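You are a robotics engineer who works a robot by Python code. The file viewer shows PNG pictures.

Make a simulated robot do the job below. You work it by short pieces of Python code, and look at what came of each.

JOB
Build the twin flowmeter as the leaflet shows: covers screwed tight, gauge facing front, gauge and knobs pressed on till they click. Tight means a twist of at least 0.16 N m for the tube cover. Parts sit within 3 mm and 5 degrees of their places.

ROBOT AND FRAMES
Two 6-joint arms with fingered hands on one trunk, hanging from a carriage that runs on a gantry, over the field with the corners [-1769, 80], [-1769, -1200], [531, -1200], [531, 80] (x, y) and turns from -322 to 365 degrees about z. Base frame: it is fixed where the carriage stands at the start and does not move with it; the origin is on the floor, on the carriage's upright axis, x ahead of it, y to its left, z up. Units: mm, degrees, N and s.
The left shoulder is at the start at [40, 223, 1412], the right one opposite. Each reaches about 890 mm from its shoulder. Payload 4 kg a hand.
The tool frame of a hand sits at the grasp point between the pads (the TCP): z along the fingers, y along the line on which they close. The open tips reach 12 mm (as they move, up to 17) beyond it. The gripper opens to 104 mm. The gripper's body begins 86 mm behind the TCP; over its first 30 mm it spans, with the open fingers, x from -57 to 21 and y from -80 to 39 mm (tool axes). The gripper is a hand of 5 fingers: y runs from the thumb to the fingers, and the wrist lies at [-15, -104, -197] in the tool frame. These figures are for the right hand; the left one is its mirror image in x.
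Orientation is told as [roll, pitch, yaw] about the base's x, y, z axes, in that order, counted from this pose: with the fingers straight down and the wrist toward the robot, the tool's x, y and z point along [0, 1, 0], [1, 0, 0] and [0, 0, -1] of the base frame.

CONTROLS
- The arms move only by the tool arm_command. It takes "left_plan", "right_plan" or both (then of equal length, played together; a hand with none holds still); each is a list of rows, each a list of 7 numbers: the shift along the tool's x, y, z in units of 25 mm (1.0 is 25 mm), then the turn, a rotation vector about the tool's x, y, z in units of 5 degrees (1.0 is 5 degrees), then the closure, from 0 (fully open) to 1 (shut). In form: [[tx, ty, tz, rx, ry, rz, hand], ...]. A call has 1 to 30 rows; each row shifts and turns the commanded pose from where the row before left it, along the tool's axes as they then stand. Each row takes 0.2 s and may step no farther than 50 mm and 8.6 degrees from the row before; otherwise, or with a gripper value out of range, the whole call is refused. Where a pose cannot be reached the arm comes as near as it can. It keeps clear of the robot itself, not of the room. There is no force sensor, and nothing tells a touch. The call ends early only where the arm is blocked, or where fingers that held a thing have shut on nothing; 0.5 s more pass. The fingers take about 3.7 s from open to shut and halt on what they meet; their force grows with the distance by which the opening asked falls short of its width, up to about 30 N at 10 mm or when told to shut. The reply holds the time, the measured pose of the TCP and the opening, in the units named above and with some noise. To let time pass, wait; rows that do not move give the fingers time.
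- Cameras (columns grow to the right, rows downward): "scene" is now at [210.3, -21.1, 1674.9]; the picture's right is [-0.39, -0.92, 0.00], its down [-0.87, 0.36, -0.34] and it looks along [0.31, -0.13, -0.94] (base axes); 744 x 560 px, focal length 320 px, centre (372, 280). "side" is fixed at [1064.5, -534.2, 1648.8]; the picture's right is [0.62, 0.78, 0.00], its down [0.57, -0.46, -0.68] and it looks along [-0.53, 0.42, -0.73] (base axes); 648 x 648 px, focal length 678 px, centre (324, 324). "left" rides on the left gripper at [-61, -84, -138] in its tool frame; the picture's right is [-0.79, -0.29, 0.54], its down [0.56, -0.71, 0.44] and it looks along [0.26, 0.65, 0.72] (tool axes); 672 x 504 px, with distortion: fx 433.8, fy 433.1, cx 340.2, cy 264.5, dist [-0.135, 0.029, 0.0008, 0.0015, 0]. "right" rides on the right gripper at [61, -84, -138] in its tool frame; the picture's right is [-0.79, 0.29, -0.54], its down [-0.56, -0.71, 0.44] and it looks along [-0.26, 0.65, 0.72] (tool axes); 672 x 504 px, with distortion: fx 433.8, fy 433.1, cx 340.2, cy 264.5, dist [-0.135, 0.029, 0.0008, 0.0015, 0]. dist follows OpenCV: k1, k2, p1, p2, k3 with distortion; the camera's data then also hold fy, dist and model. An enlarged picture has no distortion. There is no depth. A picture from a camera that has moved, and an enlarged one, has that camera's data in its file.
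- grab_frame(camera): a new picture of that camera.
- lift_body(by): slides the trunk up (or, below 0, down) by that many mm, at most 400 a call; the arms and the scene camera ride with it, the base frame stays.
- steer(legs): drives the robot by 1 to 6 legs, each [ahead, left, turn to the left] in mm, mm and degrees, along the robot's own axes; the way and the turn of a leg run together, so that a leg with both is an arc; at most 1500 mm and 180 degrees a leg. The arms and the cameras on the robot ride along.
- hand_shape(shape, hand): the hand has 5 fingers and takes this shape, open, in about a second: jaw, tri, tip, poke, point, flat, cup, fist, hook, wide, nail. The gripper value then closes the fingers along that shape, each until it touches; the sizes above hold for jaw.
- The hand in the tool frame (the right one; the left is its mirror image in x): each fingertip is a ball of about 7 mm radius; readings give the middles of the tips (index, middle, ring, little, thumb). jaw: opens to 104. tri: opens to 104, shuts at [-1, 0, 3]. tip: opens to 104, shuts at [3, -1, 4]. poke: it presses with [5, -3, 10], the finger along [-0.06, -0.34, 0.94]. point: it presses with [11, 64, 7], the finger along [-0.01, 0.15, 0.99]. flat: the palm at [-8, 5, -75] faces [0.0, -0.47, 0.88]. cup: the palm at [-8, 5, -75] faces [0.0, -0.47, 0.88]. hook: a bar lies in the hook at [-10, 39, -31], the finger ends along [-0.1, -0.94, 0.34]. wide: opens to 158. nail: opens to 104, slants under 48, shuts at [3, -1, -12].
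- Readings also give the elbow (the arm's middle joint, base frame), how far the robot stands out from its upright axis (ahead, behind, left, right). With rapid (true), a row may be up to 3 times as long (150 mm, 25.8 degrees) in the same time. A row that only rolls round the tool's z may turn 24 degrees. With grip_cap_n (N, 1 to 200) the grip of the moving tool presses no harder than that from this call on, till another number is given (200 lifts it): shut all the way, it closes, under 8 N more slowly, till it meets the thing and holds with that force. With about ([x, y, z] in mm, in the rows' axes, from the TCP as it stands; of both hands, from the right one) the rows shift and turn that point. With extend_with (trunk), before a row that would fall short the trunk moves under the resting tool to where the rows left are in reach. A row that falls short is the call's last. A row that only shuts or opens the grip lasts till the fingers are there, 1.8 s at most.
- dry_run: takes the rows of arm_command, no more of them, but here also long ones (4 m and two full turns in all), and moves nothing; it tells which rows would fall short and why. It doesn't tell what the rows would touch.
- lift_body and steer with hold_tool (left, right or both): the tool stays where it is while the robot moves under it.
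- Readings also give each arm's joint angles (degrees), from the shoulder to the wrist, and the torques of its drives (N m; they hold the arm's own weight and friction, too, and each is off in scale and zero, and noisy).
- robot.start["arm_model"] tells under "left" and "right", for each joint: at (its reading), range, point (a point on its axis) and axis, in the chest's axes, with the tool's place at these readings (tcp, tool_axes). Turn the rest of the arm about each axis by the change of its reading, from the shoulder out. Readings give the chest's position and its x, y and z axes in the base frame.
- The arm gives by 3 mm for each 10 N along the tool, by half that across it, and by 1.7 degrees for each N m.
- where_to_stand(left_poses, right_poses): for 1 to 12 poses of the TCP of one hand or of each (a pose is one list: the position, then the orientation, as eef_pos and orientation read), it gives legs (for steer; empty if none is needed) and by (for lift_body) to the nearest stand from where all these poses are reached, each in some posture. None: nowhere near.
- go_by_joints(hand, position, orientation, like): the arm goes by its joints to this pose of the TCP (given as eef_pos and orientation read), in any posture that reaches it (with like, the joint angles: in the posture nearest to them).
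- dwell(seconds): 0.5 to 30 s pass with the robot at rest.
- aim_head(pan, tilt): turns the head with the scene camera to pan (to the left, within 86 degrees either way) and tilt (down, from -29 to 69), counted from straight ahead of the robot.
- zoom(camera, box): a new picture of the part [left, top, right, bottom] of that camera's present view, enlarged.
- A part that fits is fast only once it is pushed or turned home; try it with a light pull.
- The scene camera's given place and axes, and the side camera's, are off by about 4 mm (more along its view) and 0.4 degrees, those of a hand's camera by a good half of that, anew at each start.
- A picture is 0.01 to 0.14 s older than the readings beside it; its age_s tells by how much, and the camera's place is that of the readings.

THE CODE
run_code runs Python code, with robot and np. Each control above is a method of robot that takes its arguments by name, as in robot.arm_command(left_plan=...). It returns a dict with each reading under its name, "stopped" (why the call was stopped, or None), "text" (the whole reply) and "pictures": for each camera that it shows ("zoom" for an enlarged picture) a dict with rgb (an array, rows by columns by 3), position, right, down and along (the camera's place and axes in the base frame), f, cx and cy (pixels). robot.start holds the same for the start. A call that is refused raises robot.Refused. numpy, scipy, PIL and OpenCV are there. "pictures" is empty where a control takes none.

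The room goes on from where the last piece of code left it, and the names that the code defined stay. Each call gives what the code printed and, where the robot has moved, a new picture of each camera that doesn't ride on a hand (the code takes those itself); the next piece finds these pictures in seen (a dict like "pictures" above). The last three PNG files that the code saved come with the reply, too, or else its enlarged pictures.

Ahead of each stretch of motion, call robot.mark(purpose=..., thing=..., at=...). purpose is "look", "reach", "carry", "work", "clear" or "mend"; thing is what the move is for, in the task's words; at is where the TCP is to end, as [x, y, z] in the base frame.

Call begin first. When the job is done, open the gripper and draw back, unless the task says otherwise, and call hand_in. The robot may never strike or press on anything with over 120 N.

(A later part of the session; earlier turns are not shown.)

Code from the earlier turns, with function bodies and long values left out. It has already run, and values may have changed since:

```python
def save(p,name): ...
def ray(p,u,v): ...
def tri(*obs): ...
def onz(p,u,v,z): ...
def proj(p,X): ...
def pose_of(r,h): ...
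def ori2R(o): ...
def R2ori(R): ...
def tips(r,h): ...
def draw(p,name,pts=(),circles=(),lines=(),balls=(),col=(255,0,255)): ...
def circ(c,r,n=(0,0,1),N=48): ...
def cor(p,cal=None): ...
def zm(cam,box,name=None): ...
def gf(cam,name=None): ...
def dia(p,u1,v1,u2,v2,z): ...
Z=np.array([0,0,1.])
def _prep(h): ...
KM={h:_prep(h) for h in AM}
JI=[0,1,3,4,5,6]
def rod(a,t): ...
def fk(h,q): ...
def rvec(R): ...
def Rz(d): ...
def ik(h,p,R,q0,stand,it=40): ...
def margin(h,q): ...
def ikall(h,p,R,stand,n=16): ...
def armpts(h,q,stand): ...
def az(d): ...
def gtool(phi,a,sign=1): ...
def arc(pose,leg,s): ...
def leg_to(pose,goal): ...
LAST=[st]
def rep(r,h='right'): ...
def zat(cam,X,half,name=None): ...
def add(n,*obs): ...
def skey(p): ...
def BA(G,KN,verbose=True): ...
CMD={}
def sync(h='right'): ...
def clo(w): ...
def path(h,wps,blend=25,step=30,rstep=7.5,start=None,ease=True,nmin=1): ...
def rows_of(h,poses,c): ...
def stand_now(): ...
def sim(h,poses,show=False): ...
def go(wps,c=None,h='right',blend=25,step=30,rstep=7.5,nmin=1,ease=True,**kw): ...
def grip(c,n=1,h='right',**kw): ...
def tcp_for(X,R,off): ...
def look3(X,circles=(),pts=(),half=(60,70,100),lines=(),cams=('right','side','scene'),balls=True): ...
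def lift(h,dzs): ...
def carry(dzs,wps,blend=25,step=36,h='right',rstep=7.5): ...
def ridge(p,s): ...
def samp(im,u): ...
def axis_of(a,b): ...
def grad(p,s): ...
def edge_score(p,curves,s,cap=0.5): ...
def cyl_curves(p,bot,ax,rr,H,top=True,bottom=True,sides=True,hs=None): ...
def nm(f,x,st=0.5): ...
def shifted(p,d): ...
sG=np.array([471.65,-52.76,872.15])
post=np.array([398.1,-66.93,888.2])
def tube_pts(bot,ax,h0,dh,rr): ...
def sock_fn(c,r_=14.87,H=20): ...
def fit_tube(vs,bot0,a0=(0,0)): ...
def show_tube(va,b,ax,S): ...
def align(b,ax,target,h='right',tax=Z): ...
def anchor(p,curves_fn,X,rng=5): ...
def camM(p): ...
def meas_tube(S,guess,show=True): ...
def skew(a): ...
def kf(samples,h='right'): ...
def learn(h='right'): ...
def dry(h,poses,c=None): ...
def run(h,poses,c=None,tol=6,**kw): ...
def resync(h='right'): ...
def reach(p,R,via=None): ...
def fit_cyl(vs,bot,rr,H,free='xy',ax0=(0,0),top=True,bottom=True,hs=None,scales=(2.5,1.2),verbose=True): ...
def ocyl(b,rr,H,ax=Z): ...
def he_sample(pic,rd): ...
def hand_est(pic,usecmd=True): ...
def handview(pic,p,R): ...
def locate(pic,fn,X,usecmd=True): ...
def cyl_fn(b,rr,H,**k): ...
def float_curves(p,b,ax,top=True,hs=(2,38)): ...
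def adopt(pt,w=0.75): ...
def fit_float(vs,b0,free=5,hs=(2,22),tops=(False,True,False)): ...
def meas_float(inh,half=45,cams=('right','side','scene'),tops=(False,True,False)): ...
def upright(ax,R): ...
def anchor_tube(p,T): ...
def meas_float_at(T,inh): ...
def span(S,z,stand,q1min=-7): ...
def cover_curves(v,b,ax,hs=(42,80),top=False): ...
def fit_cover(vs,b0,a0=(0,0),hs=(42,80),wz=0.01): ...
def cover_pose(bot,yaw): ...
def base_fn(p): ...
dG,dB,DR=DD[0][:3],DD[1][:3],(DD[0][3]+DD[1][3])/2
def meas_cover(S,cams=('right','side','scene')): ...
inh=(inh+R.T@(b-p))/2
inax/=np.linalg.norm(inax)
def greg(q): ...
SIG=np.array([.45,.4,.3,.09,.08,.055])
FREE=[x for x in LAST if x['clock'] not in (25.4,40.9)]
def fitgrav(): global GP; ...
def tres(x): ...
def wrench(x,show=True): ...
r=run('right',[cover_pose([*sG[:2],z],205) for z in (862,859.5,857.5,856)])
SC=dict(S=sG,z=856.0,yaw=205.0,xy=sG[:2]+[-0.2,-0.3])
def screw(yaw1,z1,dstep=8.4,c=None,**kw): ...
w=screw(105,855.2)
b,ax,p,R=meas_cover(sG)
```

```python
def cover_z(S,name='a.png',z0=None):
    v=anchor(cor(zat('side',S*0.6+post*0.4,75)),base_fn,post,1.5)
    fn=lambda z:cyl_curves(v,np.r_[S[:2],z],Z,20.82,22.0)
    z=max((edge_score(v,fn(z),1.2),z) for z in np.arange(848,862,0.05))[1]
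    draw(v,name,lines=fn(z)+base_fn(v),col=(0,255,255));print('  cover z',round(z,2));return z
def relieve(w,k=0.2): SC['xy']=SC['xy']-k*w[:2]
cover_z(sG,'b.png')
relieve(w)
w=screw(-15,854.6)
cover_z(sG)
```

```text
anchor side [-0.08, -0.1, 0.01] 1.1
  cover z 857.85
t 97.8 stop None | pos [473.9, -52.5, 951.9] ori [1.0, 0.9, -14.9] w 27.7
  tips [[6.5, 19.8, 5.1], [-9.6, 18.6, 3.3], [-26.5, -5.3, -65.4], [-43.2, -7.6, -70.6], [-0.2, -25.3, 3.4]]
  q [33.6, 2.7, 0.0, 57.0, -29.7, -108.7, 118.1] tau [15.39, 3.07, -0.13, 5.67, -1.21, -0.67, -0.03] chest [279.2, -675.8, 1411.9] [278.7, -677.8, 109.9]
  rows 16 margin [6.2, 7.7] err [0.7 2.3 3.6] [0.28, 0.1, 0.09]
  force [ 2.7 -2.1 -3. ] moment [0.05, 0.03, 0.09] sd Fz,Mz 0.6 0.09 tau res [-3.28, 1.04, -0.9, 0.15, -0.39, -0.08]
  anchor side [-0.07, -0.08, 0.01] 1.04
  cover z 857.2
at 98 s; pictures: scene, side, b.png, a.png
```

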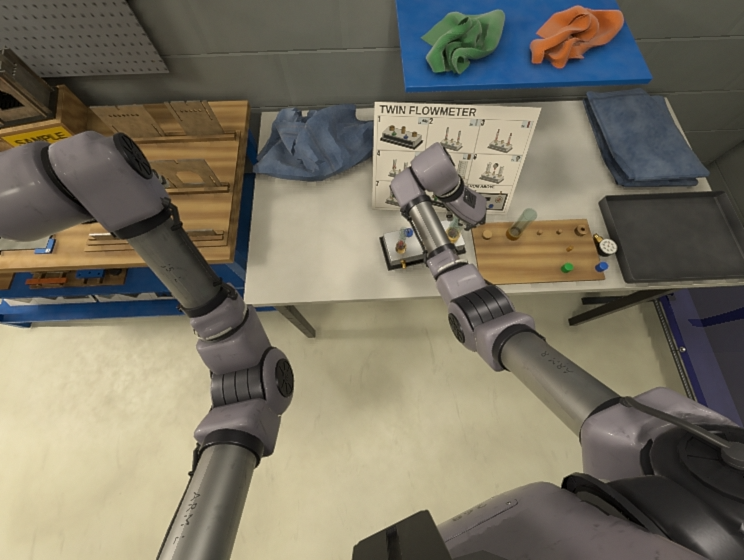

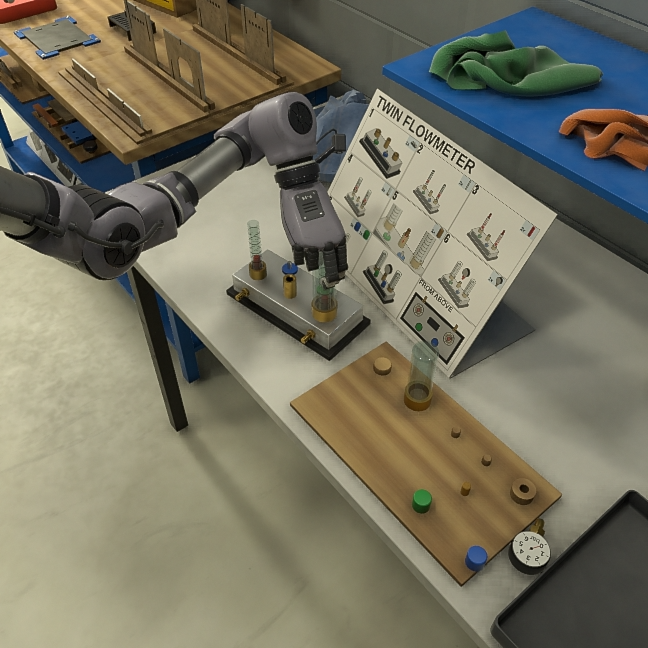

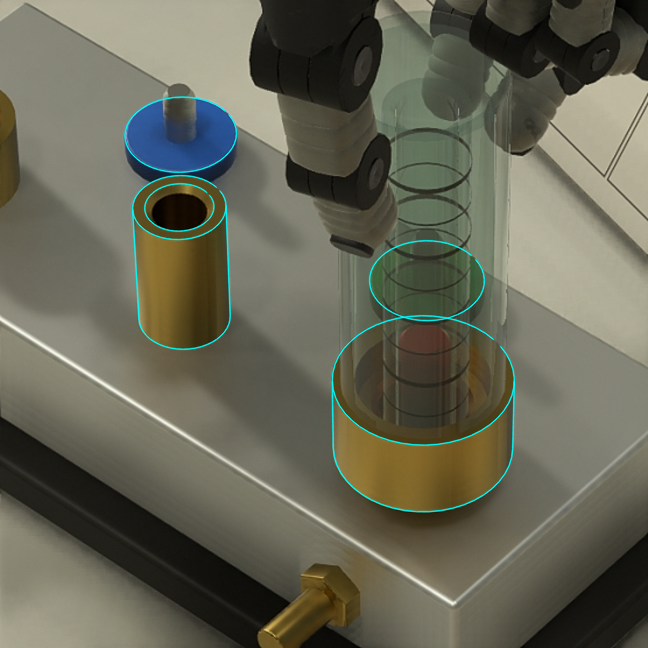

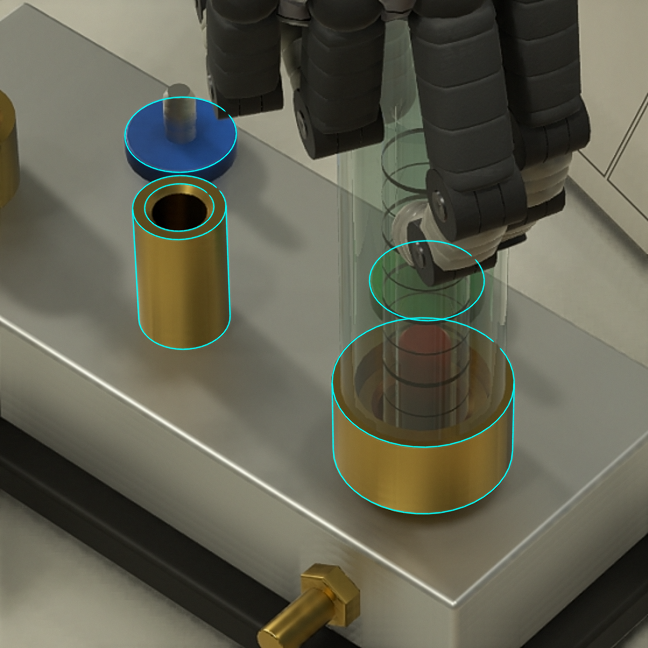

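```python
def rewind(yaw1,zc,cap=14):
    global inh,inax
    S=SC['S'];inh=np.array([-0.8,-1.8,93.0]);inax=np.array([0,0,-1.])
    pc=np.r_[S[:2],zc+93.0];y0=SC['yaw']
    ps=path('right',[(pc,ori2R([0,0,y0]))],nmin=5)
    n=int(np.ceil((yaw1-y0)/16+1));w=np.ones(n);w[0]=w[-1]=0.5
    ps+=[(pc,ori2R([0,0,y0+(yaw1-y0)*t])) for t in np.cumsum(w)/w.sum()]
    r=run('right',ps,[clo(56)]*(len(ps)-1)+[clo(50)],force=True) if sim('right',ps)[1]>26 else run('right',ps,[clo(56)]*(len(ps)-1)+[clo(50)])
    learn();FREE.append(r);fitgrav()
    pic=zat('right',np.r_[S[:2],zc+60],75);K=np.r_[S[:2],zc]
    pt,Rt,va=locate(pic,lambda p:cover_curves(p,K,Z,(42,110),True),K+60*Z);print('  hand-cmd',pt-CMD['right'][0])
    if np.linalg.norm(pt-CMD['right'][0])<3: adopt(pt,0.6)
    SC.update(yaw=yaw1,z=zc,xy=S[:2].copy())
    r=go([cover_pose([*SC['xy'],zc],yaw1)],c=1.0,nmin=5,grip_cap_n=cap);return wrench(r)
def rows_of(h,poses,c):
    p,R=CMD[h][:2];rows=[]
    cs=c if hasattr(c,'__len__') else [c]*len(poses)
    for (pn,Rn),ci in zip(poses,cs):
        rows.append([round(float(v),6)+0.0 for v in np.r_[R.T@(pn-p)/25,np.degrees(rvec(R.T@Rn))/5,ci]]);p,R=pn,Rn
    return rows
w=rewind(205,857.2)
z=cover_z(sG,'b.png')
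relieve(w,0.15)
w=screw(125,856.4);z=cover_z(sG)
```

```text
t 102.3 stop None | pos [474.2, -51.6, 949.9] ori [-0.3, 0.2, -154.9] w 47.5
  tips [[7.5, 31.5, 4.3], [-9.7, 30.8, 4.6], [-26.2, -6.6, -56.3], [-42.1, -10.2, -62.7], [0.9, -29.1, 3.1]]
  q [37.4, 24.6, 0.0, 56.1, 55.6, -105.5, -101.9] tau [18.98, 6.4, 0.15, 6.24, -0.19, -0.14, 0.06] chest [279.4, -676.2, 1411.9] [278.7, -677.8, 109.9]
  rows 20 margin [5.9, 17.9] err [ 2.6  1.2 -0.3] [0.36, -0.05, 0.1]
  anchor right [-0.93, 0.27, 0.59] 0.79
  hand-cmd [0.6 0.9 0.3]
t 104.6 stop None | pos [472.2, -52.1, 950.2] ori [-0.2, 0.2, -155.2] w 31.5
  tips [[7.1, 22.1, 2.9], [-9.9, 22.2, 4.5], [-26.9, -5.0, -65.2], [-42.9, -8.2, -69.4], [-0.2, -24.2, 2.9]]
  q [36.9, 24.4, 0.0, 57.0, 55.7, -105.5, -101.1] tau [18.15, 5.92, 0.31, 6.8, 0.39, -0.45, 0.11] chest [279.5, -675.9, 1411.9] [278.7, -677.8, 109.9]
  rows 5 margin [9.1, 0.7] err [1.8 2.1 0. ] [0.27, -0.1, -0.2]
  force [-1.7 -2.1  1.1] moment [0.02, -0.01, 0.03] sd Fz,Mz 0.7 0.09 tau res [-0.48, -1.23, 0.35, 0.49, -0.37, 0.05]
  anchor side [-0.08, -0.1, 0.01] 1.08
  cover z 857.2
t 107.3 stop None | pos [471.9, -51.9, 950.0] ori [0.1, 0.0, 124.8] w 28.9
  tips [[7.0, 22.1, 4.2], [-10.3, 21.2, 3.5], [-26.5, -4.5, -66.1], [-43.0, -5.9, -70.0], [-0.2, -24.2, 2.9]]
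  q [8.0, 26.1, 0.0, 96.0, 34.8, -67.1, -12.9] tau [12.7, 6.86, -0.18, 7.26, -0.53, 1.26, 0.13] chest [278.4, -677.5, 1412.4] [278.7, -677.8, 109.9]
  rows 11 margin [11.3, 9.0] err [ 1.7 -0.5  0.6] [-0.06, 0.08, -0.2]
  force [-2.4  2.2 -1.4] moment [0.07, -0.05, -0.09] sd Fz,Mz 0.9 0.1 tau res [0.56, -1.31, 0.31, 0.23, 0.51, 0.07]
  anchor side [-0.08, -0.1, 0.01] 1.09
  cover z 856.75
at 107 s; pictures: scene, side, b.png, a.png
```

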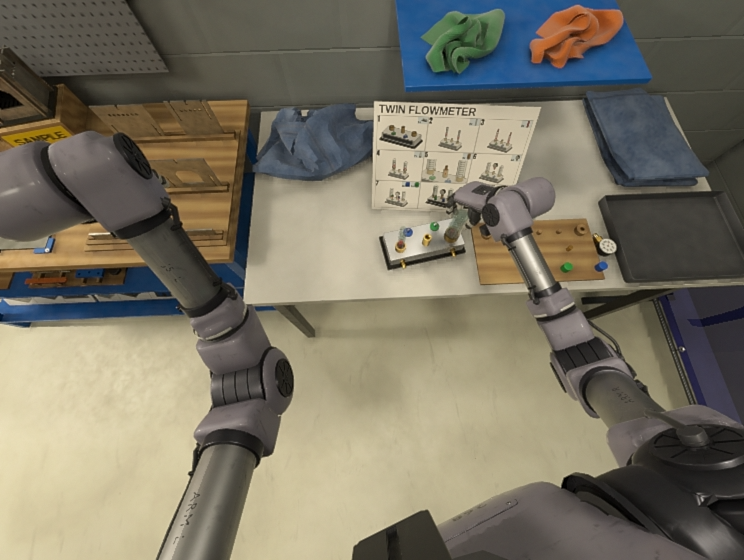

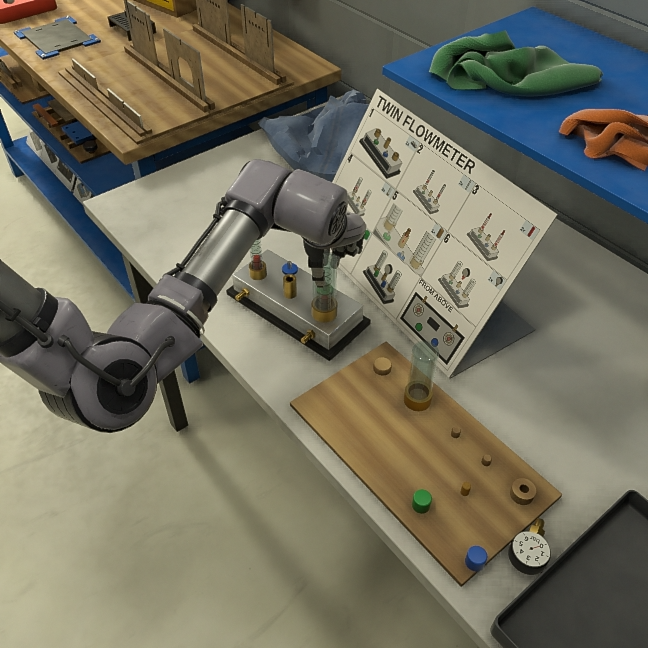

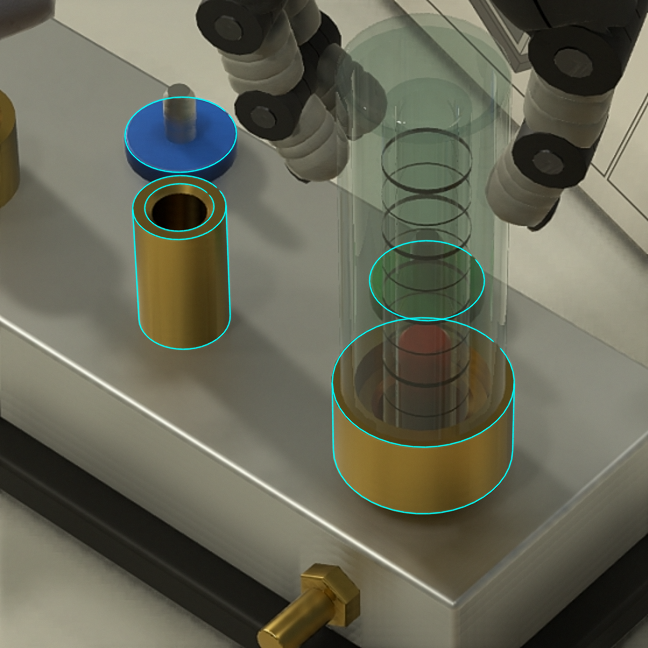

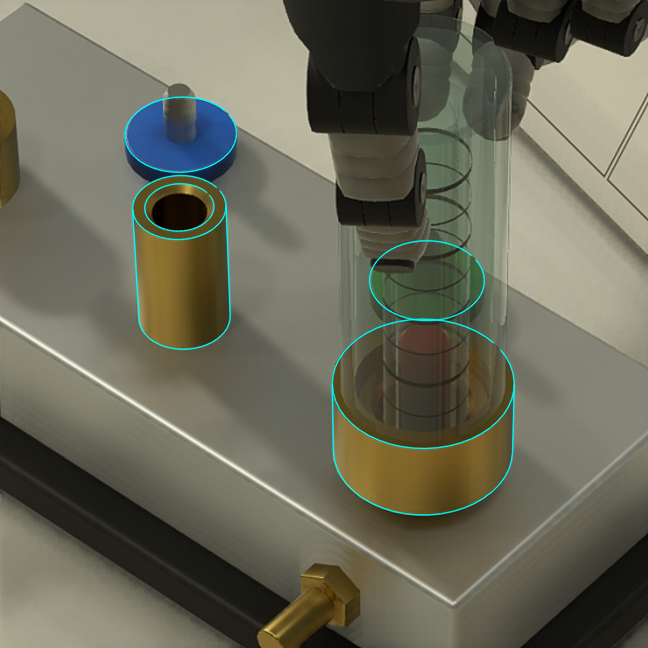

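```python
def base_moved():
    v=cor(zat('side',post-20*Z,110));X=[]
    for d in (dB,):
        va=anchor(v,lambda p:cyl_curves(p,np.r_[d[:2],852.2],Z,DR,5.6),d,2.2);X.append(np.linalg.norm(va['position']-v['position']))
    return max(X)
def screw_until(yaw_end,seg,z):
    global w
    while SC['yaw']>yaw_end+1:
        y1=max(yaw_end,SC['yaw']-seg);d=SC['yaw']-y1;relieve(w,0.12)
        w=screw(y1,SC['z']-d/180);zn=cover_z(SC['S']);turned=(z-zn)*180;z=zn
        print(f'==> hand turned {d:.0f}, cover about {turned:.0f}, twist {w[5]:.2f}')
        if base_moved()>0.6: print('BASE MOVED');break
        if turned<d-17 or w[5]<-0.27: break
    return z
z=screw_until(-15,35,z)
```

```text
t 109.1 stop None | pos [471.7, -52.3, 949.0] ori [0.0, 0.0, 89.9] w 29.3
  tips [[7.0, 22.1, 4.2], [-10.3, 21.2, 3.5], [-26.5, -4.5, -66.1], [-43.0, -5.9, -70.0], [-0.2, -24.2, 2.9]]
  q [7.5, 15.1, 0.0, 96.5, 1.6, -69.2, 22.7] tau [13.77, 5.91, -0.28, 7.9, -1.12, 1.54, 0.08] chest [278.3, -677.9, 1412.4] [278.7, -677.8, 109.9]
  rows 6 margin [38.2, 7.3] err [ 0.3 -1.4 -0.2] [0.0, 0.0, -0.1]
  force [-0.8  4.  -0.2] moment [0.02, 0.05, 0.11] sd Fz,Mz 0.8 0.1 tau res [1.73, 0.31, 0.53, 0.05, 0.83, 0.02]
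  anchor side [-0.08, -0.1, 0.01] 1.09
  cover z 856.55
==> hand turned 35, cover about 36, twist 0.11
  anchor side [0.03, -0.11, -0.1] 1.33
t 110.6 stop None | pos [471.6, -52.6, 948.7] ori [0.2, 0.0, 54.9] w 29.8
  tips [[7.0, 22.1, 4.2], [-10.3, 21.2, 3.5], [-26.5, -4.5, -66.1], [-43.0, -5.9, -70.0], [-1.0, -23.4, 2.7]]
  q [12.9, 6.1, 0.0, 88.2, -23.9, -78.9, 54.8] tau [14.79, 3.7, 0.11, 6.87, -1.81, 0.78, 0.14] chest [279.1, -676.4, 1412.2] [278.6, -677.8, 109.9]
  rows 6 margin [29.2, 6.4] err [-1.1 -1.4 -0.3] [0.11, 0.16, -0.1]
  force [ 0.7  2.9 -0.5] moment [-0.02, -0.17, -0.15] sd Fz,Mz 0.8 0.1 tau res [1.28, 0.38, -0.42, -0.41, 0.32, 0.09]
  anchor side [-0.08, -0.1, 0.01] 1.07
  cover z 856.35
==> hand turned 35, cover about 36, twist -0.15
  anchor side [0.03, -0.12, -0.1] 1.34
t 112.1 stop None | pos [472.1, -52.6, 948.6] ori [0.5, 0.1, 20.0] w 29.9
  tips [[6.4, 20.8, 4.4], [-10.3, 21.2, 3.5], [-26.5, -4.5, -66.1], [-43.0, -5.9, -70.0], [-0.5, -23.8, 3.2]]
  q [22.5, 2.2, 0.0, 73.6, -35.1, -94.1, 85.8] tau [17.01, 4.67, -0.21, 6.94, -2.12, 0.57, 0.23] chest [278.9, -676.4, 1412.2] [278.7, -677.8, 109.9]
  rows 6 margin [20.7, 6.1] err [-1.5 -0.4 -0.2] [0.44, 0.26, -0.0]
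  force [ 3.4  3.7 -0.5] moment [0.0, -0.04, -0.07] sd Fz,Mz 0.7 0.1 tau res [0.94, 2.55, -0.01, -0.65, 0.47, 0.18]
  anchor side [-0.08, -0.1, 0.01] 1.08
  cover z 856.2
==> hand turned 35, cover about 27, twist -0.07
  anchor side [0.03, -0.12, -0.1] 1.34
t 113.6 stop None | pos [470.7, -52.4, 949.9] ori [0.2, -0.3, -15.2] w 29.6
  tips [[6.9, 21.7, 4.3], [-10.3, 21.2, 3.5], [-26.5, -4.5, -66.1], [-43.0, -5.9, -70.0], [-0.5, -23.8, 3.2]]
  q [34.7, 2.4, 0.0, 54.4, -30.3, -108.6, 118.5] tau [18.04, 4.53, 0.23, 6.88, -2.05, -0.45, 0.2] chest [279.0, -676.1, 1412.1] [278.7, -677.8, 109.9]
  rows 6 margin [6.1, 6.5] err [-3.   1.2  1.3] [0.11, -0.34, -0.2]
  force [ 3.9 -0.1  0.4] moment [0.08, 0.01, -0.02] sd Fz,Mz 0.6 0.1 tau res [-0.95, 2.62, 0.33, -0.67, -0.15, 0.15]
  anchor side [-0.07, -0.08, 0.01] 1.04
  cover z 856.0
==> hand turned 35, cover about 36, twist -0.02
  anchor side [0.02, -0.12, -0.09] 1.29
at 114 s; pictures: scene, side, a.png
```

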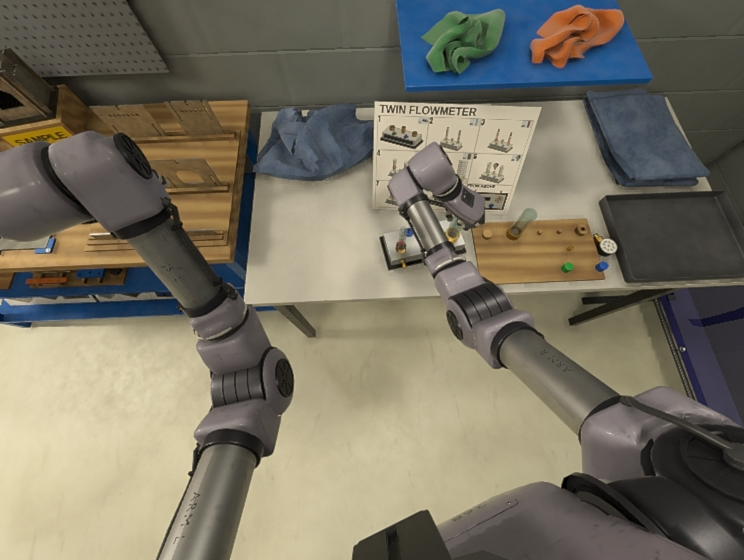

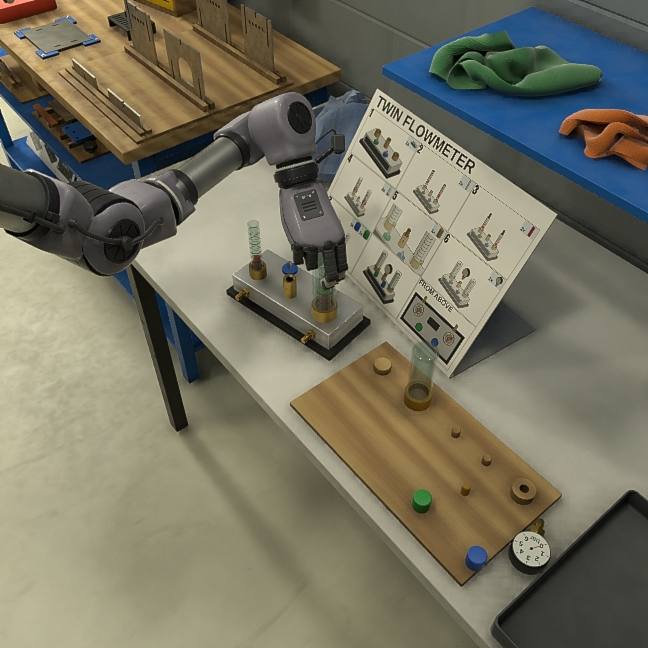

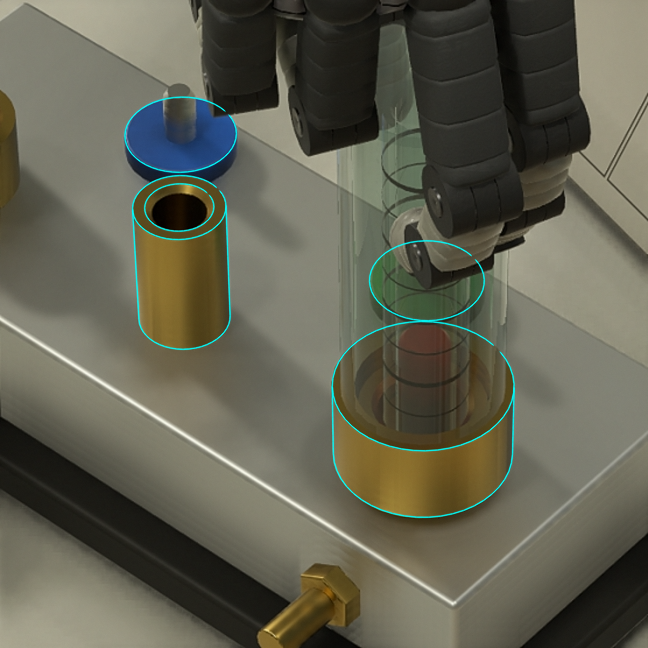

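```python
INH=np.array([-0.6,-0.9,93.0])
def rewind(yaw1,zc,cap=14):
    global inh,inax
    S=SC['S'];inh=INH.copy();inax=np.array([0,0,-1.])
    pc=np.r_[S[:2],zc+93.0];y0=SC['yaw']
    ps=path('right',[(pc,ori2R([0,0,y0]))],nmin=5)
    n=int(np.ceil((yaw1-y0)/16+1));w=np.ones(n);w[0]=w[-1]=0.5
    ps+=[(pc,ori2R([0,0,y0+(yaw1-y0)*t])) for t in np.cumsum(w)/w.sum()]
    r=run('right',ps,[clo(56)]*(len(ps)-1)+[clo(50)])
    learn();FREE.append(r);fitgrav()
    pic=zat('right',np.r_[S[:2],zc+60],75);K=np.r_[S[:2],zc]
    pt,Rt,va=locate(pic,lambda p:cover_curves(p,K,Z,(42,110),True),K+60*Z);print('  hand-cmd',pt-CMD['right'][0])
    if np.linalg.norm(pt-CMD['right'][0])<3: adopt(pt,0.6)
    SC.update(yaw=yaw1,z=zc,xy=S[:2].copy())
    r=go([cover_pose([*SC['xy'],zc],yaw1)],c=1.0,nmin=5,grip_cap_n=cap);return wrench(r)
w=rewind(205,z)
z=screw_until(-15,55,z)
```

```text
t 119.1 stop None | pos [470.0, -52.1, 948.9] ori [0.0, 0.1, -154.9] w 47.5
  tips [[8.0, 31.1, 4.0], [-9.9, 30.3, 2.7], [-25.4, -6.5, -55.6], [-42.3, -10.7, -62.8], [0.5, -29.8, 3.1]]
  q [37.8, 24.2, 0.0, 55.5, 55.1, -105.5, -101.9] tau [17.79, 6.81, -0.23, 6.39, -0.21, -0.19, 0.08] chest [279.4, -676.1, 1412.2] [278.7, -677.8, 109.9]
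  rows 20 margin [6.1, 18.0] err [-1.6  0.7 -0.1] [0.04, -0.09, 0.1]
  anchor right [-1.0, 1.16, 0.71] 0.8
  hand-cmd [-1.7  1.8  0.7]
t 121.6 stop None | pos [471.3, -53.1, 949.4] ori [0.1, 0.2, -155.0] w 28.1
  tips [[7.3, 22.6, 3.6], [-10.1, 20.0, 3.6], [-26.8, -5.0, -65.1], [-43.1, -7.7, -71.1], [-0.6, -23.7, 2.9]]
  q [37.1, 24.3, 0.0, 56.5, 55.4, -105.6, -101.3] tau [16.93, 8.46, -0.45, 5.02, -0.33, -1.14, 0.28] chest [278.5, -676.2, 1412.7] [278.6, -677.8, 109.9]
  rows 5 margin [9.3, 0.7] err [0.2 0.6 0.4] [-0.01, -0.22, -0.0]
  force [ 2.4 -4.2  0.7] moment [-0.06, 0.12, -0.07] sd Fz,Mz 0.7 0.09 tau res [-1.58, 1.34, -1.4, -0.21, -1.04, 0.22]
t 123.7 stop None | pos [472.0, -50.6, 950.0] ori [-0.3, 0.1, 150.3] w 28.3
  tips [[7.3, 22.6, 3.6], [-10.1, 20.0, 3.6], [-26.5, -5.0, -66.1], [-42.7, -6.3, -70.1], [-0.1, -22.7, 3.3]]
  q [13.7, 30.3, 0.0, 88.6, 54.1, -74.2, -41.9] tau [12.79, 8.27, -0.22, 6.91, -0.19, 0.29, 0.05] chest [278.8, -676.5, 1412.7] [278.7, -677.8, 109.9]
  rows 8 margin [11.5, 8.6] err [1.7 1.7 1.3] [0.21, -0.24, 0.3]
  force [-0.9 -1.6  0.1] moment [0.03, -0.08, 0.04] sd Fz,Mz 0.8 0.1 tau res [-0.61, -0.92, 0.33, 0.2, -0.29, -0.01]
  anchor side [-0.08, -0.1, 0.01] 1.08
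  cover z 855.75
==> hand turned 55, cover about 45, twist 0.04
  anchor side [0.02, -0.12, -0.09] 1.35
t 125.7 stop None | pos [472.3, -51.0, 949.7] ori [0.1, 0.2, 94.9] w 28.5
  tips [[7.3, 22.6, 3.6], [-10.1, 20.0, 3.6], [-26.5, -5.0, -66.1], [-42.7, -6.3, -70.1], [0.3, -23.6, 2.8]]
  q [7.2, 16.9, 0.0, 96.9, 6.5, -68.7, 17.9] tau [14.08, 5.16, -0.14, 7.89, -0.79, 1.24, 0.17] chest [279.0, -676.0, 1411.0] [278.7, -677.8, 109.9]
  rows 8 margin [39.6, 8.9] err [1.5 0.2 1.3] [-0.21, 0.08, -0.1]
  force [-2.4  2.1  0.6] moment [-0.09, -0.02, -0.02] sd Fz,Mz 0.8 0.1 tau res [2.14, -0.88, 0.56, 0.33, 0.51, 0.11]
  anchor side [-0.08, -0.1, 0.01] 1.06
  cover z 855.4
==> hand turned 55, cover about 63, twist -0.02
  anchor side [0.02, -0.12, -0.09] 1.34
t 127.6 stop None | pos [472.3, -53.4, 947.5] ori [-0.3, 0.0, 40.1] w 28.3
  tips [[7.3, 20.3, 3.3], [-9.8, 19.6, 3.8], [-26.5, -5.0, -66.1], [-42.7, -6.3, -70.1], [0.3, -23.6, 2.8]]
  q [16.7, 3.8, 0.0, 82.4, -30.7, -85.4, 67.7] tau [15.65, 2.99, -0.26, 7.0, -1.51, 0.76, 0.21] chest [278.6, -676.1, 1411.0] [278.7, -677.8, 109.9]
  rows 8 margin [26.7, 7.2] err [ 0.2 -2.1 -0.6] [-0.23, -0.19, 0.1]
  force [ 0.1  2.9 -0.8] moment [-0.03, -0.04, -0.11] sd Fz,Mz 0.7 0.09 tau res [1.15, 0.33, -0.16, -0.05, 0.44, 0.15]
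  anchor side [-0.08, -0.11, 0.01] 1.08
  cover z 855.1
==> hand turned 55, cover about 54, twist -0.11
  anchor side [0.03, -0.12, -0.1] 1.34
t 129.5 stop None | pos [473.0, -53.9, 948.6] ori [0.0, 0.4, -15.0] w 28.3
  tips [[7.3, 20.3, 3.3], [-9.8, 19.6, 3.8], [-26.5, -5.0, -66.1], [-42.7, -6.3, -70.1], [0.3, -23.6, 2.8]]
  q [34.5, 2.6, 0.0, 55.0, -29.7, -108.8, 118.1] tau [20.33, 4.49, -0.16, 6.53, -2.12, -0.05, 0.28] chest [278.5, -676.1, 1411.0] [278.7, -677.8, 109.9]
  rows 8 margin [6.2, 7.3] err [ 0.2 -1.6  0.8] [0.1, 0.39, 0.0]
  force [2.9 2.5 0.9] moment [-0.06, -0.01, -0.14] sd Fz,Mz 0.6 0.1 tau res [1.51, 2.5, -0.01, -0.71, 0.24, 0.22]
  anchor side [-0.09, -0.1, 0.01] 1.04
  cover z 854.8
==> hand turned 55, cover about 54, twist -0.14
  anchor side [0.01, -0.13, -0.09] 1.26
at 130 s; pictures: scene, side, a.png
```

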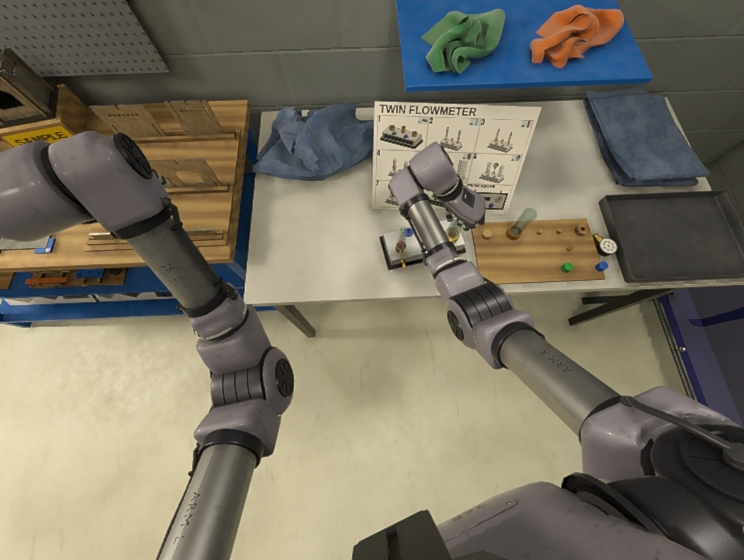

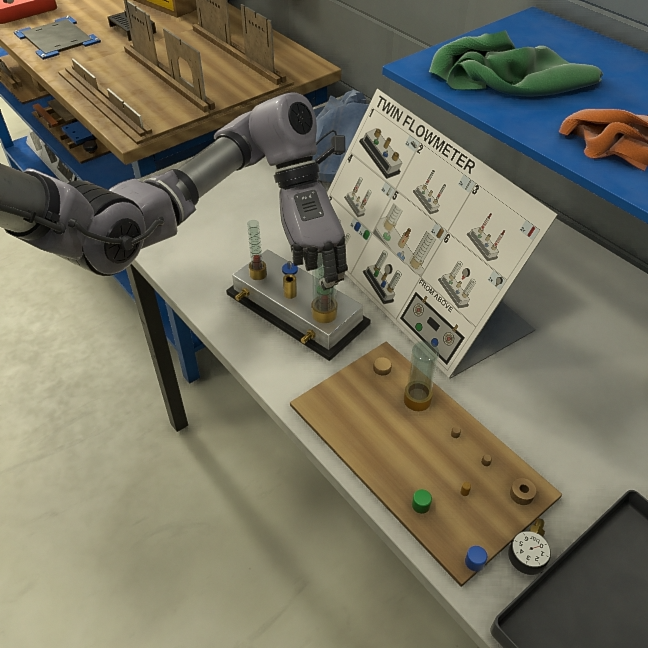

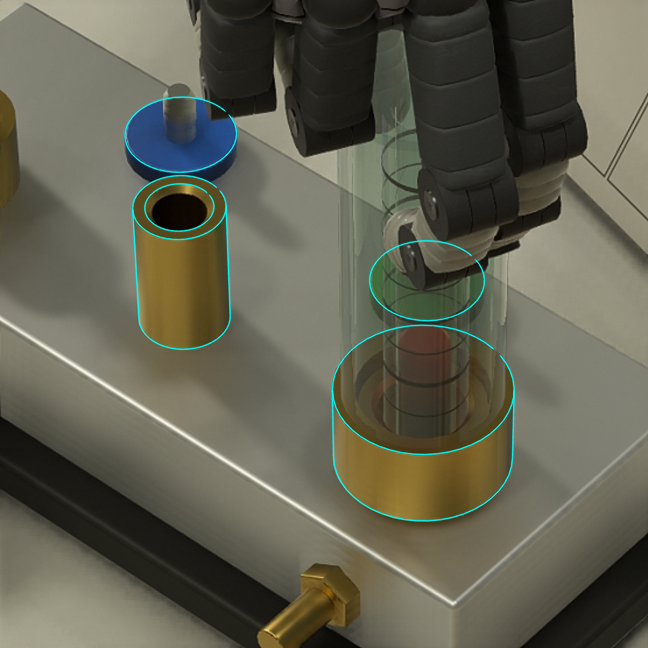

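```python
INH=np.array([-0.8,-0.7,93.0])
w=rewind(205,z)
z=screw_until(-15,74,z)
```

```text
t 135.2 stop None | pos [472.4, -51.4, 948.9] ori [-0.1, 0.1, -155.2] w 48.8
  tips [[7.1, 30.6, 3.3], [-9.9, 32.4, 4.4], [-26.3, -8.3, -56.1], [-42.2, -10.2, -61.9], [0.3, -31.9, 2.8]]
  q [37.3, 24.4, 0.0, 55.9, 55.6, -105.3, -101.6] tau [18.9, 7.07, -0.2, 6.06, -0.19, -0.15, 0.07] chest [278.8, -675.8, 1411.0] [278.7, -677.8, 109.9]
  rows 20 margin [6.2, 18.0] err [0.8 1.4 1.1] [0.13, -0.05, -0.2]
  anchor right [-1.25, -0.28, 0.72] 0.78
  hand-cmd [-1.   0.6  0.8]
t 137.7 stop None | pos [471.8, -53.0, 947.9] ori [-0.1, 0.2, -155.5] w 31.2
  tips [[7.7, 22.4, 3.8], [-9.7, 21.5, 3.8], [-26.6, -4.5, -65.9], [-43.7, -8.2, -70.1], [0.5, -23.8, 3.0]]
  q [36.7, 24.5, 0.0, 57.0, 55.8, -105.3, -100.9] tau [17.45, 6.99, -0.14, 5.99, 0.0, -0.58, 0.17] chest [278.7, -675.5, 1411.0] [278.7, -677.8, 109.9]
  rows 5 margin [9.3, 0.7] err [0.4 0.8 0.1] [0.17, -0.14, -0.5]
  force [-0.  -2.3  0.2] moment [-0.01, 0.03, -0.03] sd Fz,Mz 0.7 0.09 tau res [-1.0, -0.21, -0.41, 0.13, -0.48, 0.11]
t 140.3 stop None | pos [471.5, -52.5, 947.9] ori [0.1, -0.1, 130.8] w 29.6
  tips [[7.7, 22.4, 3.8], [-9.7, 21.5, 3.8], [-27.2, -3.7, -65.8], [-43.6, -7.6, -71.5], [0.0, -23.5, 3.3]]
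  q [8.7, 27.7, 0.0, 94.7, 40.3, -67.7, -19.7] tau [13.89, 9.08, 0.06, 7.51, -0.94, 0.95, -0.03] chest [278.6, -676.1, 1411.0] [278.7, -677.8, 109.9]
  rows 10 margin [11.5, 9.3] err [ 0.9 -0.   0.5] [0.01, 0.14, -0.2]
  force [0.5 0.8 2.2] moment [-0.03, -0.07, 0.07] sd Fz,Mz 0.9 0.1 tau res [1.62, 0.51, 0.69, -0.26, 0.23, -0.09]
  anchor side [-0.08, -0.1, 0.01] 1.1
  cover z 854.4
==> hand turned 74, cover about 72, twist 0.07
  anchor side [0.02, -0.12, -0.1] 1.36
t 142.7 stop None | pos [472.2, -51.9, 947.6] ori [0.0, -0.1, 56.8] w 29.8
  tips [[6.7, 22.0, 4.0], [-9.7, 21.5, 3.8], [-27.2, -3.7, -65.8], [-43.6, -7.6, -71.5], [-1.3, -24.5, 3.5]]
  q [12.6, 6.3, 0.0, 88.4, -23.3, -78.3, 53.2] tau [14.29, 4.93, 0.01, 7.53, -2.33, 0.34, 0.04] chest [278.6, -675.3, 1411.8] [278.7, -677.8, 109.9]
  rows 10 margin [29.3, 8.9] err [ 0.9 -0.4  0.6] [0.08, -0.05, -0.2]
  force [2.6 0.2 2.1] moment [-0.01, -0.14, -0.12] sd Fz,Mz 0.8 0.1 tau res [0.86, 1.55, 0.23, -0.93, -0.14, -0.02]
  anchor side [-0.08, -0.11, 0.01] 1.07
  cover z 853.95
==> hand turned 74, cover about 81, twist -0.12
  anchor side [0.02, -0.12, -0.1] 1.34
t 145.0 stop None | pos [472.5, -51.8, 946.9] ori [0.0, 0.2, -15.4] w 30.8
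  tips [[7.0, 21.4, 4.9], [-9.8, 19.6, 3.5], [-27.2, -3.7, -65.8], [-43.6, -7.6, -71.5], [0.0, -24.4, 2.8]]
  q [35.0, 2.6, 0.0, 53.9, -29.6, -108.6, 118.6] tau [19.41, 4.1, -0.17, 6.63, -2.2, -0.65, 0.14] chest [278.8, -675.1, 1411.8] [278.7, -677.8, 109.9]
  rows 10 margin [6.5, 7.5] err [0.3 0.2 0.3] [0.05, 0.19, -0.4]
  force [ 2.9 -0.5  2.1] moment [-0.01, -0.03, -0.02] sd Fz,Mz 0.6 0.1 tau res [0.42, 2.12, 0.1, -0.78, -0.36, 0.08]
  anchor side [-0.07, -0.09, 0.01] 1.03
  cover z 853.55
==> hand turned 72, cover about 72, twist -0.02
  anchor side [0.02, -0.12, -0.09] 1.29
at 145 s; pictures: scene, side, a.png
```

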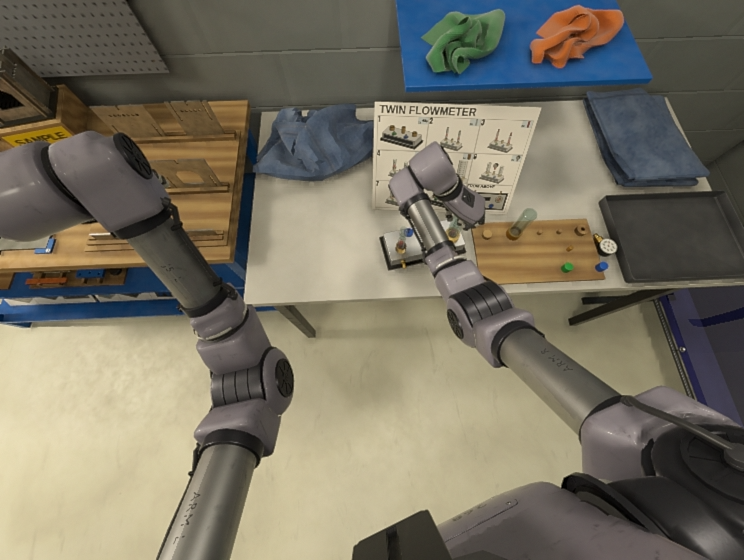

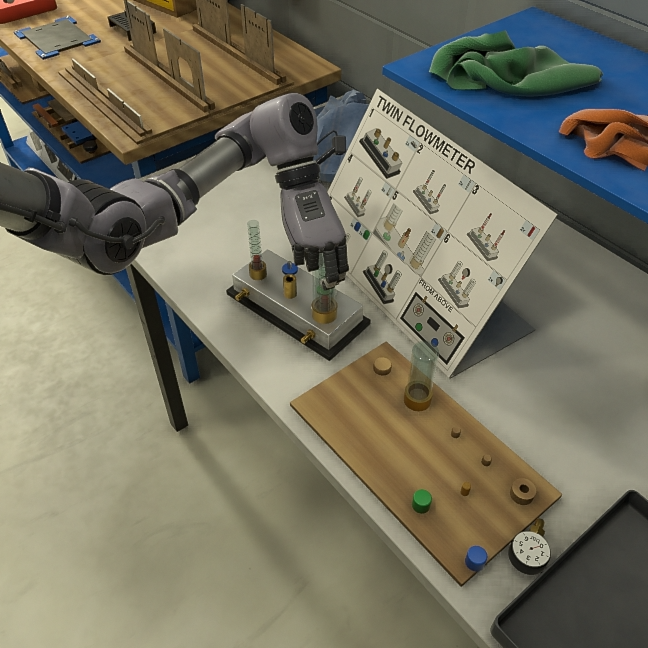

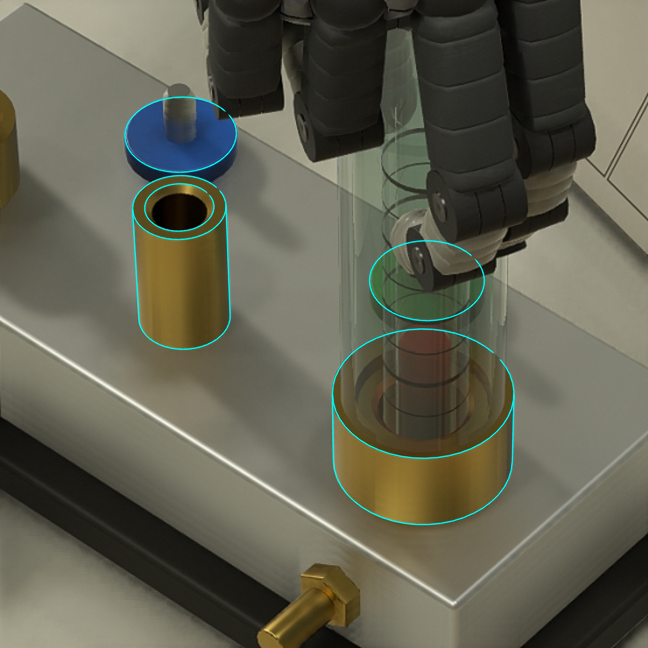

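```python
w=rewind(222,z)
z=screw_until(62,80,z)
if SC['yaw']<63: z=screw_until(-22,21,z)
```

```text
t 150.7 stop None | pos [473.3, -52.1, 949.5] ori [-0.1, 0.2, -138.1] w 47.5
  tips [[8.4, 31.0, 4.4], [-10.3, 31.1, 4.4], [-25.8, -6.5, -55.9], [-41.9, -9.9, -61.5], [-0.6, -30.1, 3.0]]
  q [45.8, 20.8, 0.0, 42.1, 45.1, -110.9, -121.6] tau [20.14, 5.47, 0.05, 5.95, -0.31, -0.43, 0.08] chest [279.1, -675.2, 1411.8] [278.7, -677.8, 109.9]
  rows 21 margin [4.1, 18.1] err [1.7 0.7 3. ] [0.21, -0.08, -0.1]
  anchor right [-0.71, -0.64, 0.47] 0.8
  hand-cmd [ 0.  -0.4  2.2]
t 152.8 stop None | pos [472.5, -53.8, 948.2] ori [0.0, 0.2, -138.3] w 29.7
  tips [[6.9, 21.1, 4.5], [-10.4, 22.2, 4.2], [-26.7, -6.7, -63.7], [-42.5, -8.6, -68.6], [-0.4, -23.4, 2.7]]
  q [45.4, 20.8, 0.0, 42.5, 45.2, -111.0, -121.2] tau [20.14, 6.2, 0.04, 6.36, -0.24, -0.27, 0.05] chest [279.1, -675.2, 1411.8] [278.7, -677.8, 109.9]
  rows 5 margin [3.8, 0.4] err [0.8 0.  1.7] [0.13, -0.15, -0.3]
  force [0.3 0.3 0.1] moment [0.02, 0.09, -0.06] sd Fz,Mz 0.7 0.09 tau res [0.02, 0.47, 0.12, 0.06, 0.09, -0.01]
t 155.3 stop None | pos [470.8, -54.6, 947.2] ori [0.1, 0.2, 142.0] w 29.4
  tips [[6.9, 21.1, 4.5], [-10.6, 21.5, 3.9], [-27.4, -5.5, -65.4], [-43.4, -7.6, -69.7], [-0.4, -23.4, 2.7]]
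  q [11.3, 29.2, 0.0, 91.6, 48.7, -71.1, -32.4] tau [13.01, 9.14, 0.15, 6.83, -0.71, 0.7, 0.07] chest [278.9, -675.4, 1411.8] [278.7, -677.8, 109.9]
  rows 11 margin [4.8, 9.3] err [ 0.2 -1.6  1.1] [-0.2, -0.1, -0.0]
  force [0.4 0.1 0.4] moment [0.03, -0.05, -0.07] sd Fz,Mz 0.8 0.1 tau res [0.14, 0.22, 0.16, -0.2, 0.06, 0.01]
  anchor side [-0.09, -0.1, 0.01] 1.08
  cover z 853.1
==> hand turned 80, cover about 81, twist -0.07
  anchor side [0.02, -0.12, -0.09] 1.36
t 158.0 stop None | pos [469.8, -50.3, 946.9] ori [0.2, -0.1, 61.7] w 28.8
  tips [[6.9, 21.1, 4.5], [-10.6, 21.5, 3.9], [-27.6, -3.8, -65.1], [-43.2, -7.2, -70.2], [-0.4, -23.4, 2.7]]
  q [11.5, 7.2, 0.0, 89.9, -20.3, -76.2, 48.8] tau [12.96, 4.76, -0.23, 7.0, -1.98, 0.14, -0.04] chest [278.8, -675.2, 1411.8] [278.7, -677.8, 109.9]
  rows 11 margin [30.2, 9.0] err [-1.4  1.5  1.2] [0.18, 0.13, -0.3]
  force [ 2.4 -0.8  0.7] moment [-0.04, -0.09, -0.06] sd Fz,Mz 0.8 0.1 tau res [-0.17, 1.14, -0.33, -0.6, -0.39, -0.1]
  anchor side [-0.08, -0.1, 0.01] 1.07
  cover z 852.65
==> hand turned 80, cover about 81, twist -0.06
  anchor side [0.03, -0.11, -0.1] 1.34
t 159.2 stop None | pos [470.6, -50.8, 948.1] ori [0.1, -0.4, 40.8] w 28.9
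  tips [[6.9, 21.1, 4.5], [-10.6, 21.5, 3.9], [-27.6, -3.8, -65.1], [-43.2, -7.2, -70.2], [-1.2, -24.6, 2.9]]
  q [16.5, 3.6, 0.0, 82.2, -31.1, -84.2, 67.5] tau [14.2, 4.42, -0.12, 6.9, -2.08, -0.05, 0.11] chest [278.7, -675.2, 1411.8] [278.7, -677.8, 109.9]
  rows 4 margin [26.7, 6.1] err [-0.7  0.9  2.6] [0.34, -0.24, -0.2]
  force [ 3.1 -0.1  0.3] moment [-0.02, -0.04, -0.16] sd Fz,Mz 0.7 0.1 tau res [-0.29, 1.82, -0.26, -0.61, -0.38, 0.05]
  anchor side [-0.08, -0.11, 0.01] 1.06
  cover z 852.55
==> hand turned 21, cover about 18, twist -0.16
  anchor side [0.02, -0.12, -0.1] 1.34
t 160.5 stop None | pos [471.1, -50.6, 946.6] ori [0.1, 0.0, 20.2] w 28.9
  tips [[6.9, 21.1, 4.5], [-10.6, 21.5, 3.9], [-27.6, -3.8, -65.1], [-43.2, -7.2, -70.2], [-2.0, -23.3, 3.0]]
  q [22.8, 2.1, 0.0, 72.6, -35.3, -93.9, 86.0] tau [14.94, 3.68, -0.49, 6.63, -1.98, -0.88, 0.14] chest [278.8, -674.9, 1411.8] [278.7, -677.8, 109.9]
  rows 4 margin [21.0, 6.0] err [-0.2  1.1  1.2] [0.09, 0.03, 0.2]
  force [ 2.8 -3.   1.1] moment [-0.04, 0.01, -0.26] sd Fz,Mz 0.7 0.1 tau res [-1.19, 1.58, -0.3, -0.48, -0.98, 0.08]
  anchor side [-0.08, -0.1, 0.01] 1.08
  cover z 852.45
==> hand turned 21, cover about 18, twist -0.26
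  anchor side [0.02, -0.12, -0.09] 1.34
t 161.6 stop None | pos [472.8, -49.4, 947.2] ori [0.3, -0.2, -0.7] w 27.9
  tips [[6.8, 19.7, 4.9], [-10.2, 21.2, 3.6], [-27.6, -3.8, -65.1], [-43.2, -7.2, -70.2], [-0.5, -23.8, 2.8]]
  q [30.0, 1.9, 0.0, 61.5, -34.1, -102.8, 105.0] tau [16.54, 2.18, -0.15, 6.22, -1.52, -1.49, 0.26] chest [278.6, -675.4, 1412.2] [278.7, -677.8, 109.9]
  rows 4 margin [11.8, 6.2] err [1.5 2.2 1.9] [0.3, -0.2, 0.3]
  force [ 0.6 -4.6  1.4] moment [-0.05, 0.04, -0.48] sd Fz,Mz 0.6 0.1 tau res [-1.34, 0.28, -0.46, -0.04, -1.36, 0.2]
  anchor side [-0.07, -0.07, 0.02] 1.06
  cover z 852.45
==> hand turned 21, cover about 0, twist -0.48
  anchor side [0.02, -0.12, -0.1] 1.34
at 162 s; pictures: scene, side, a.png
```

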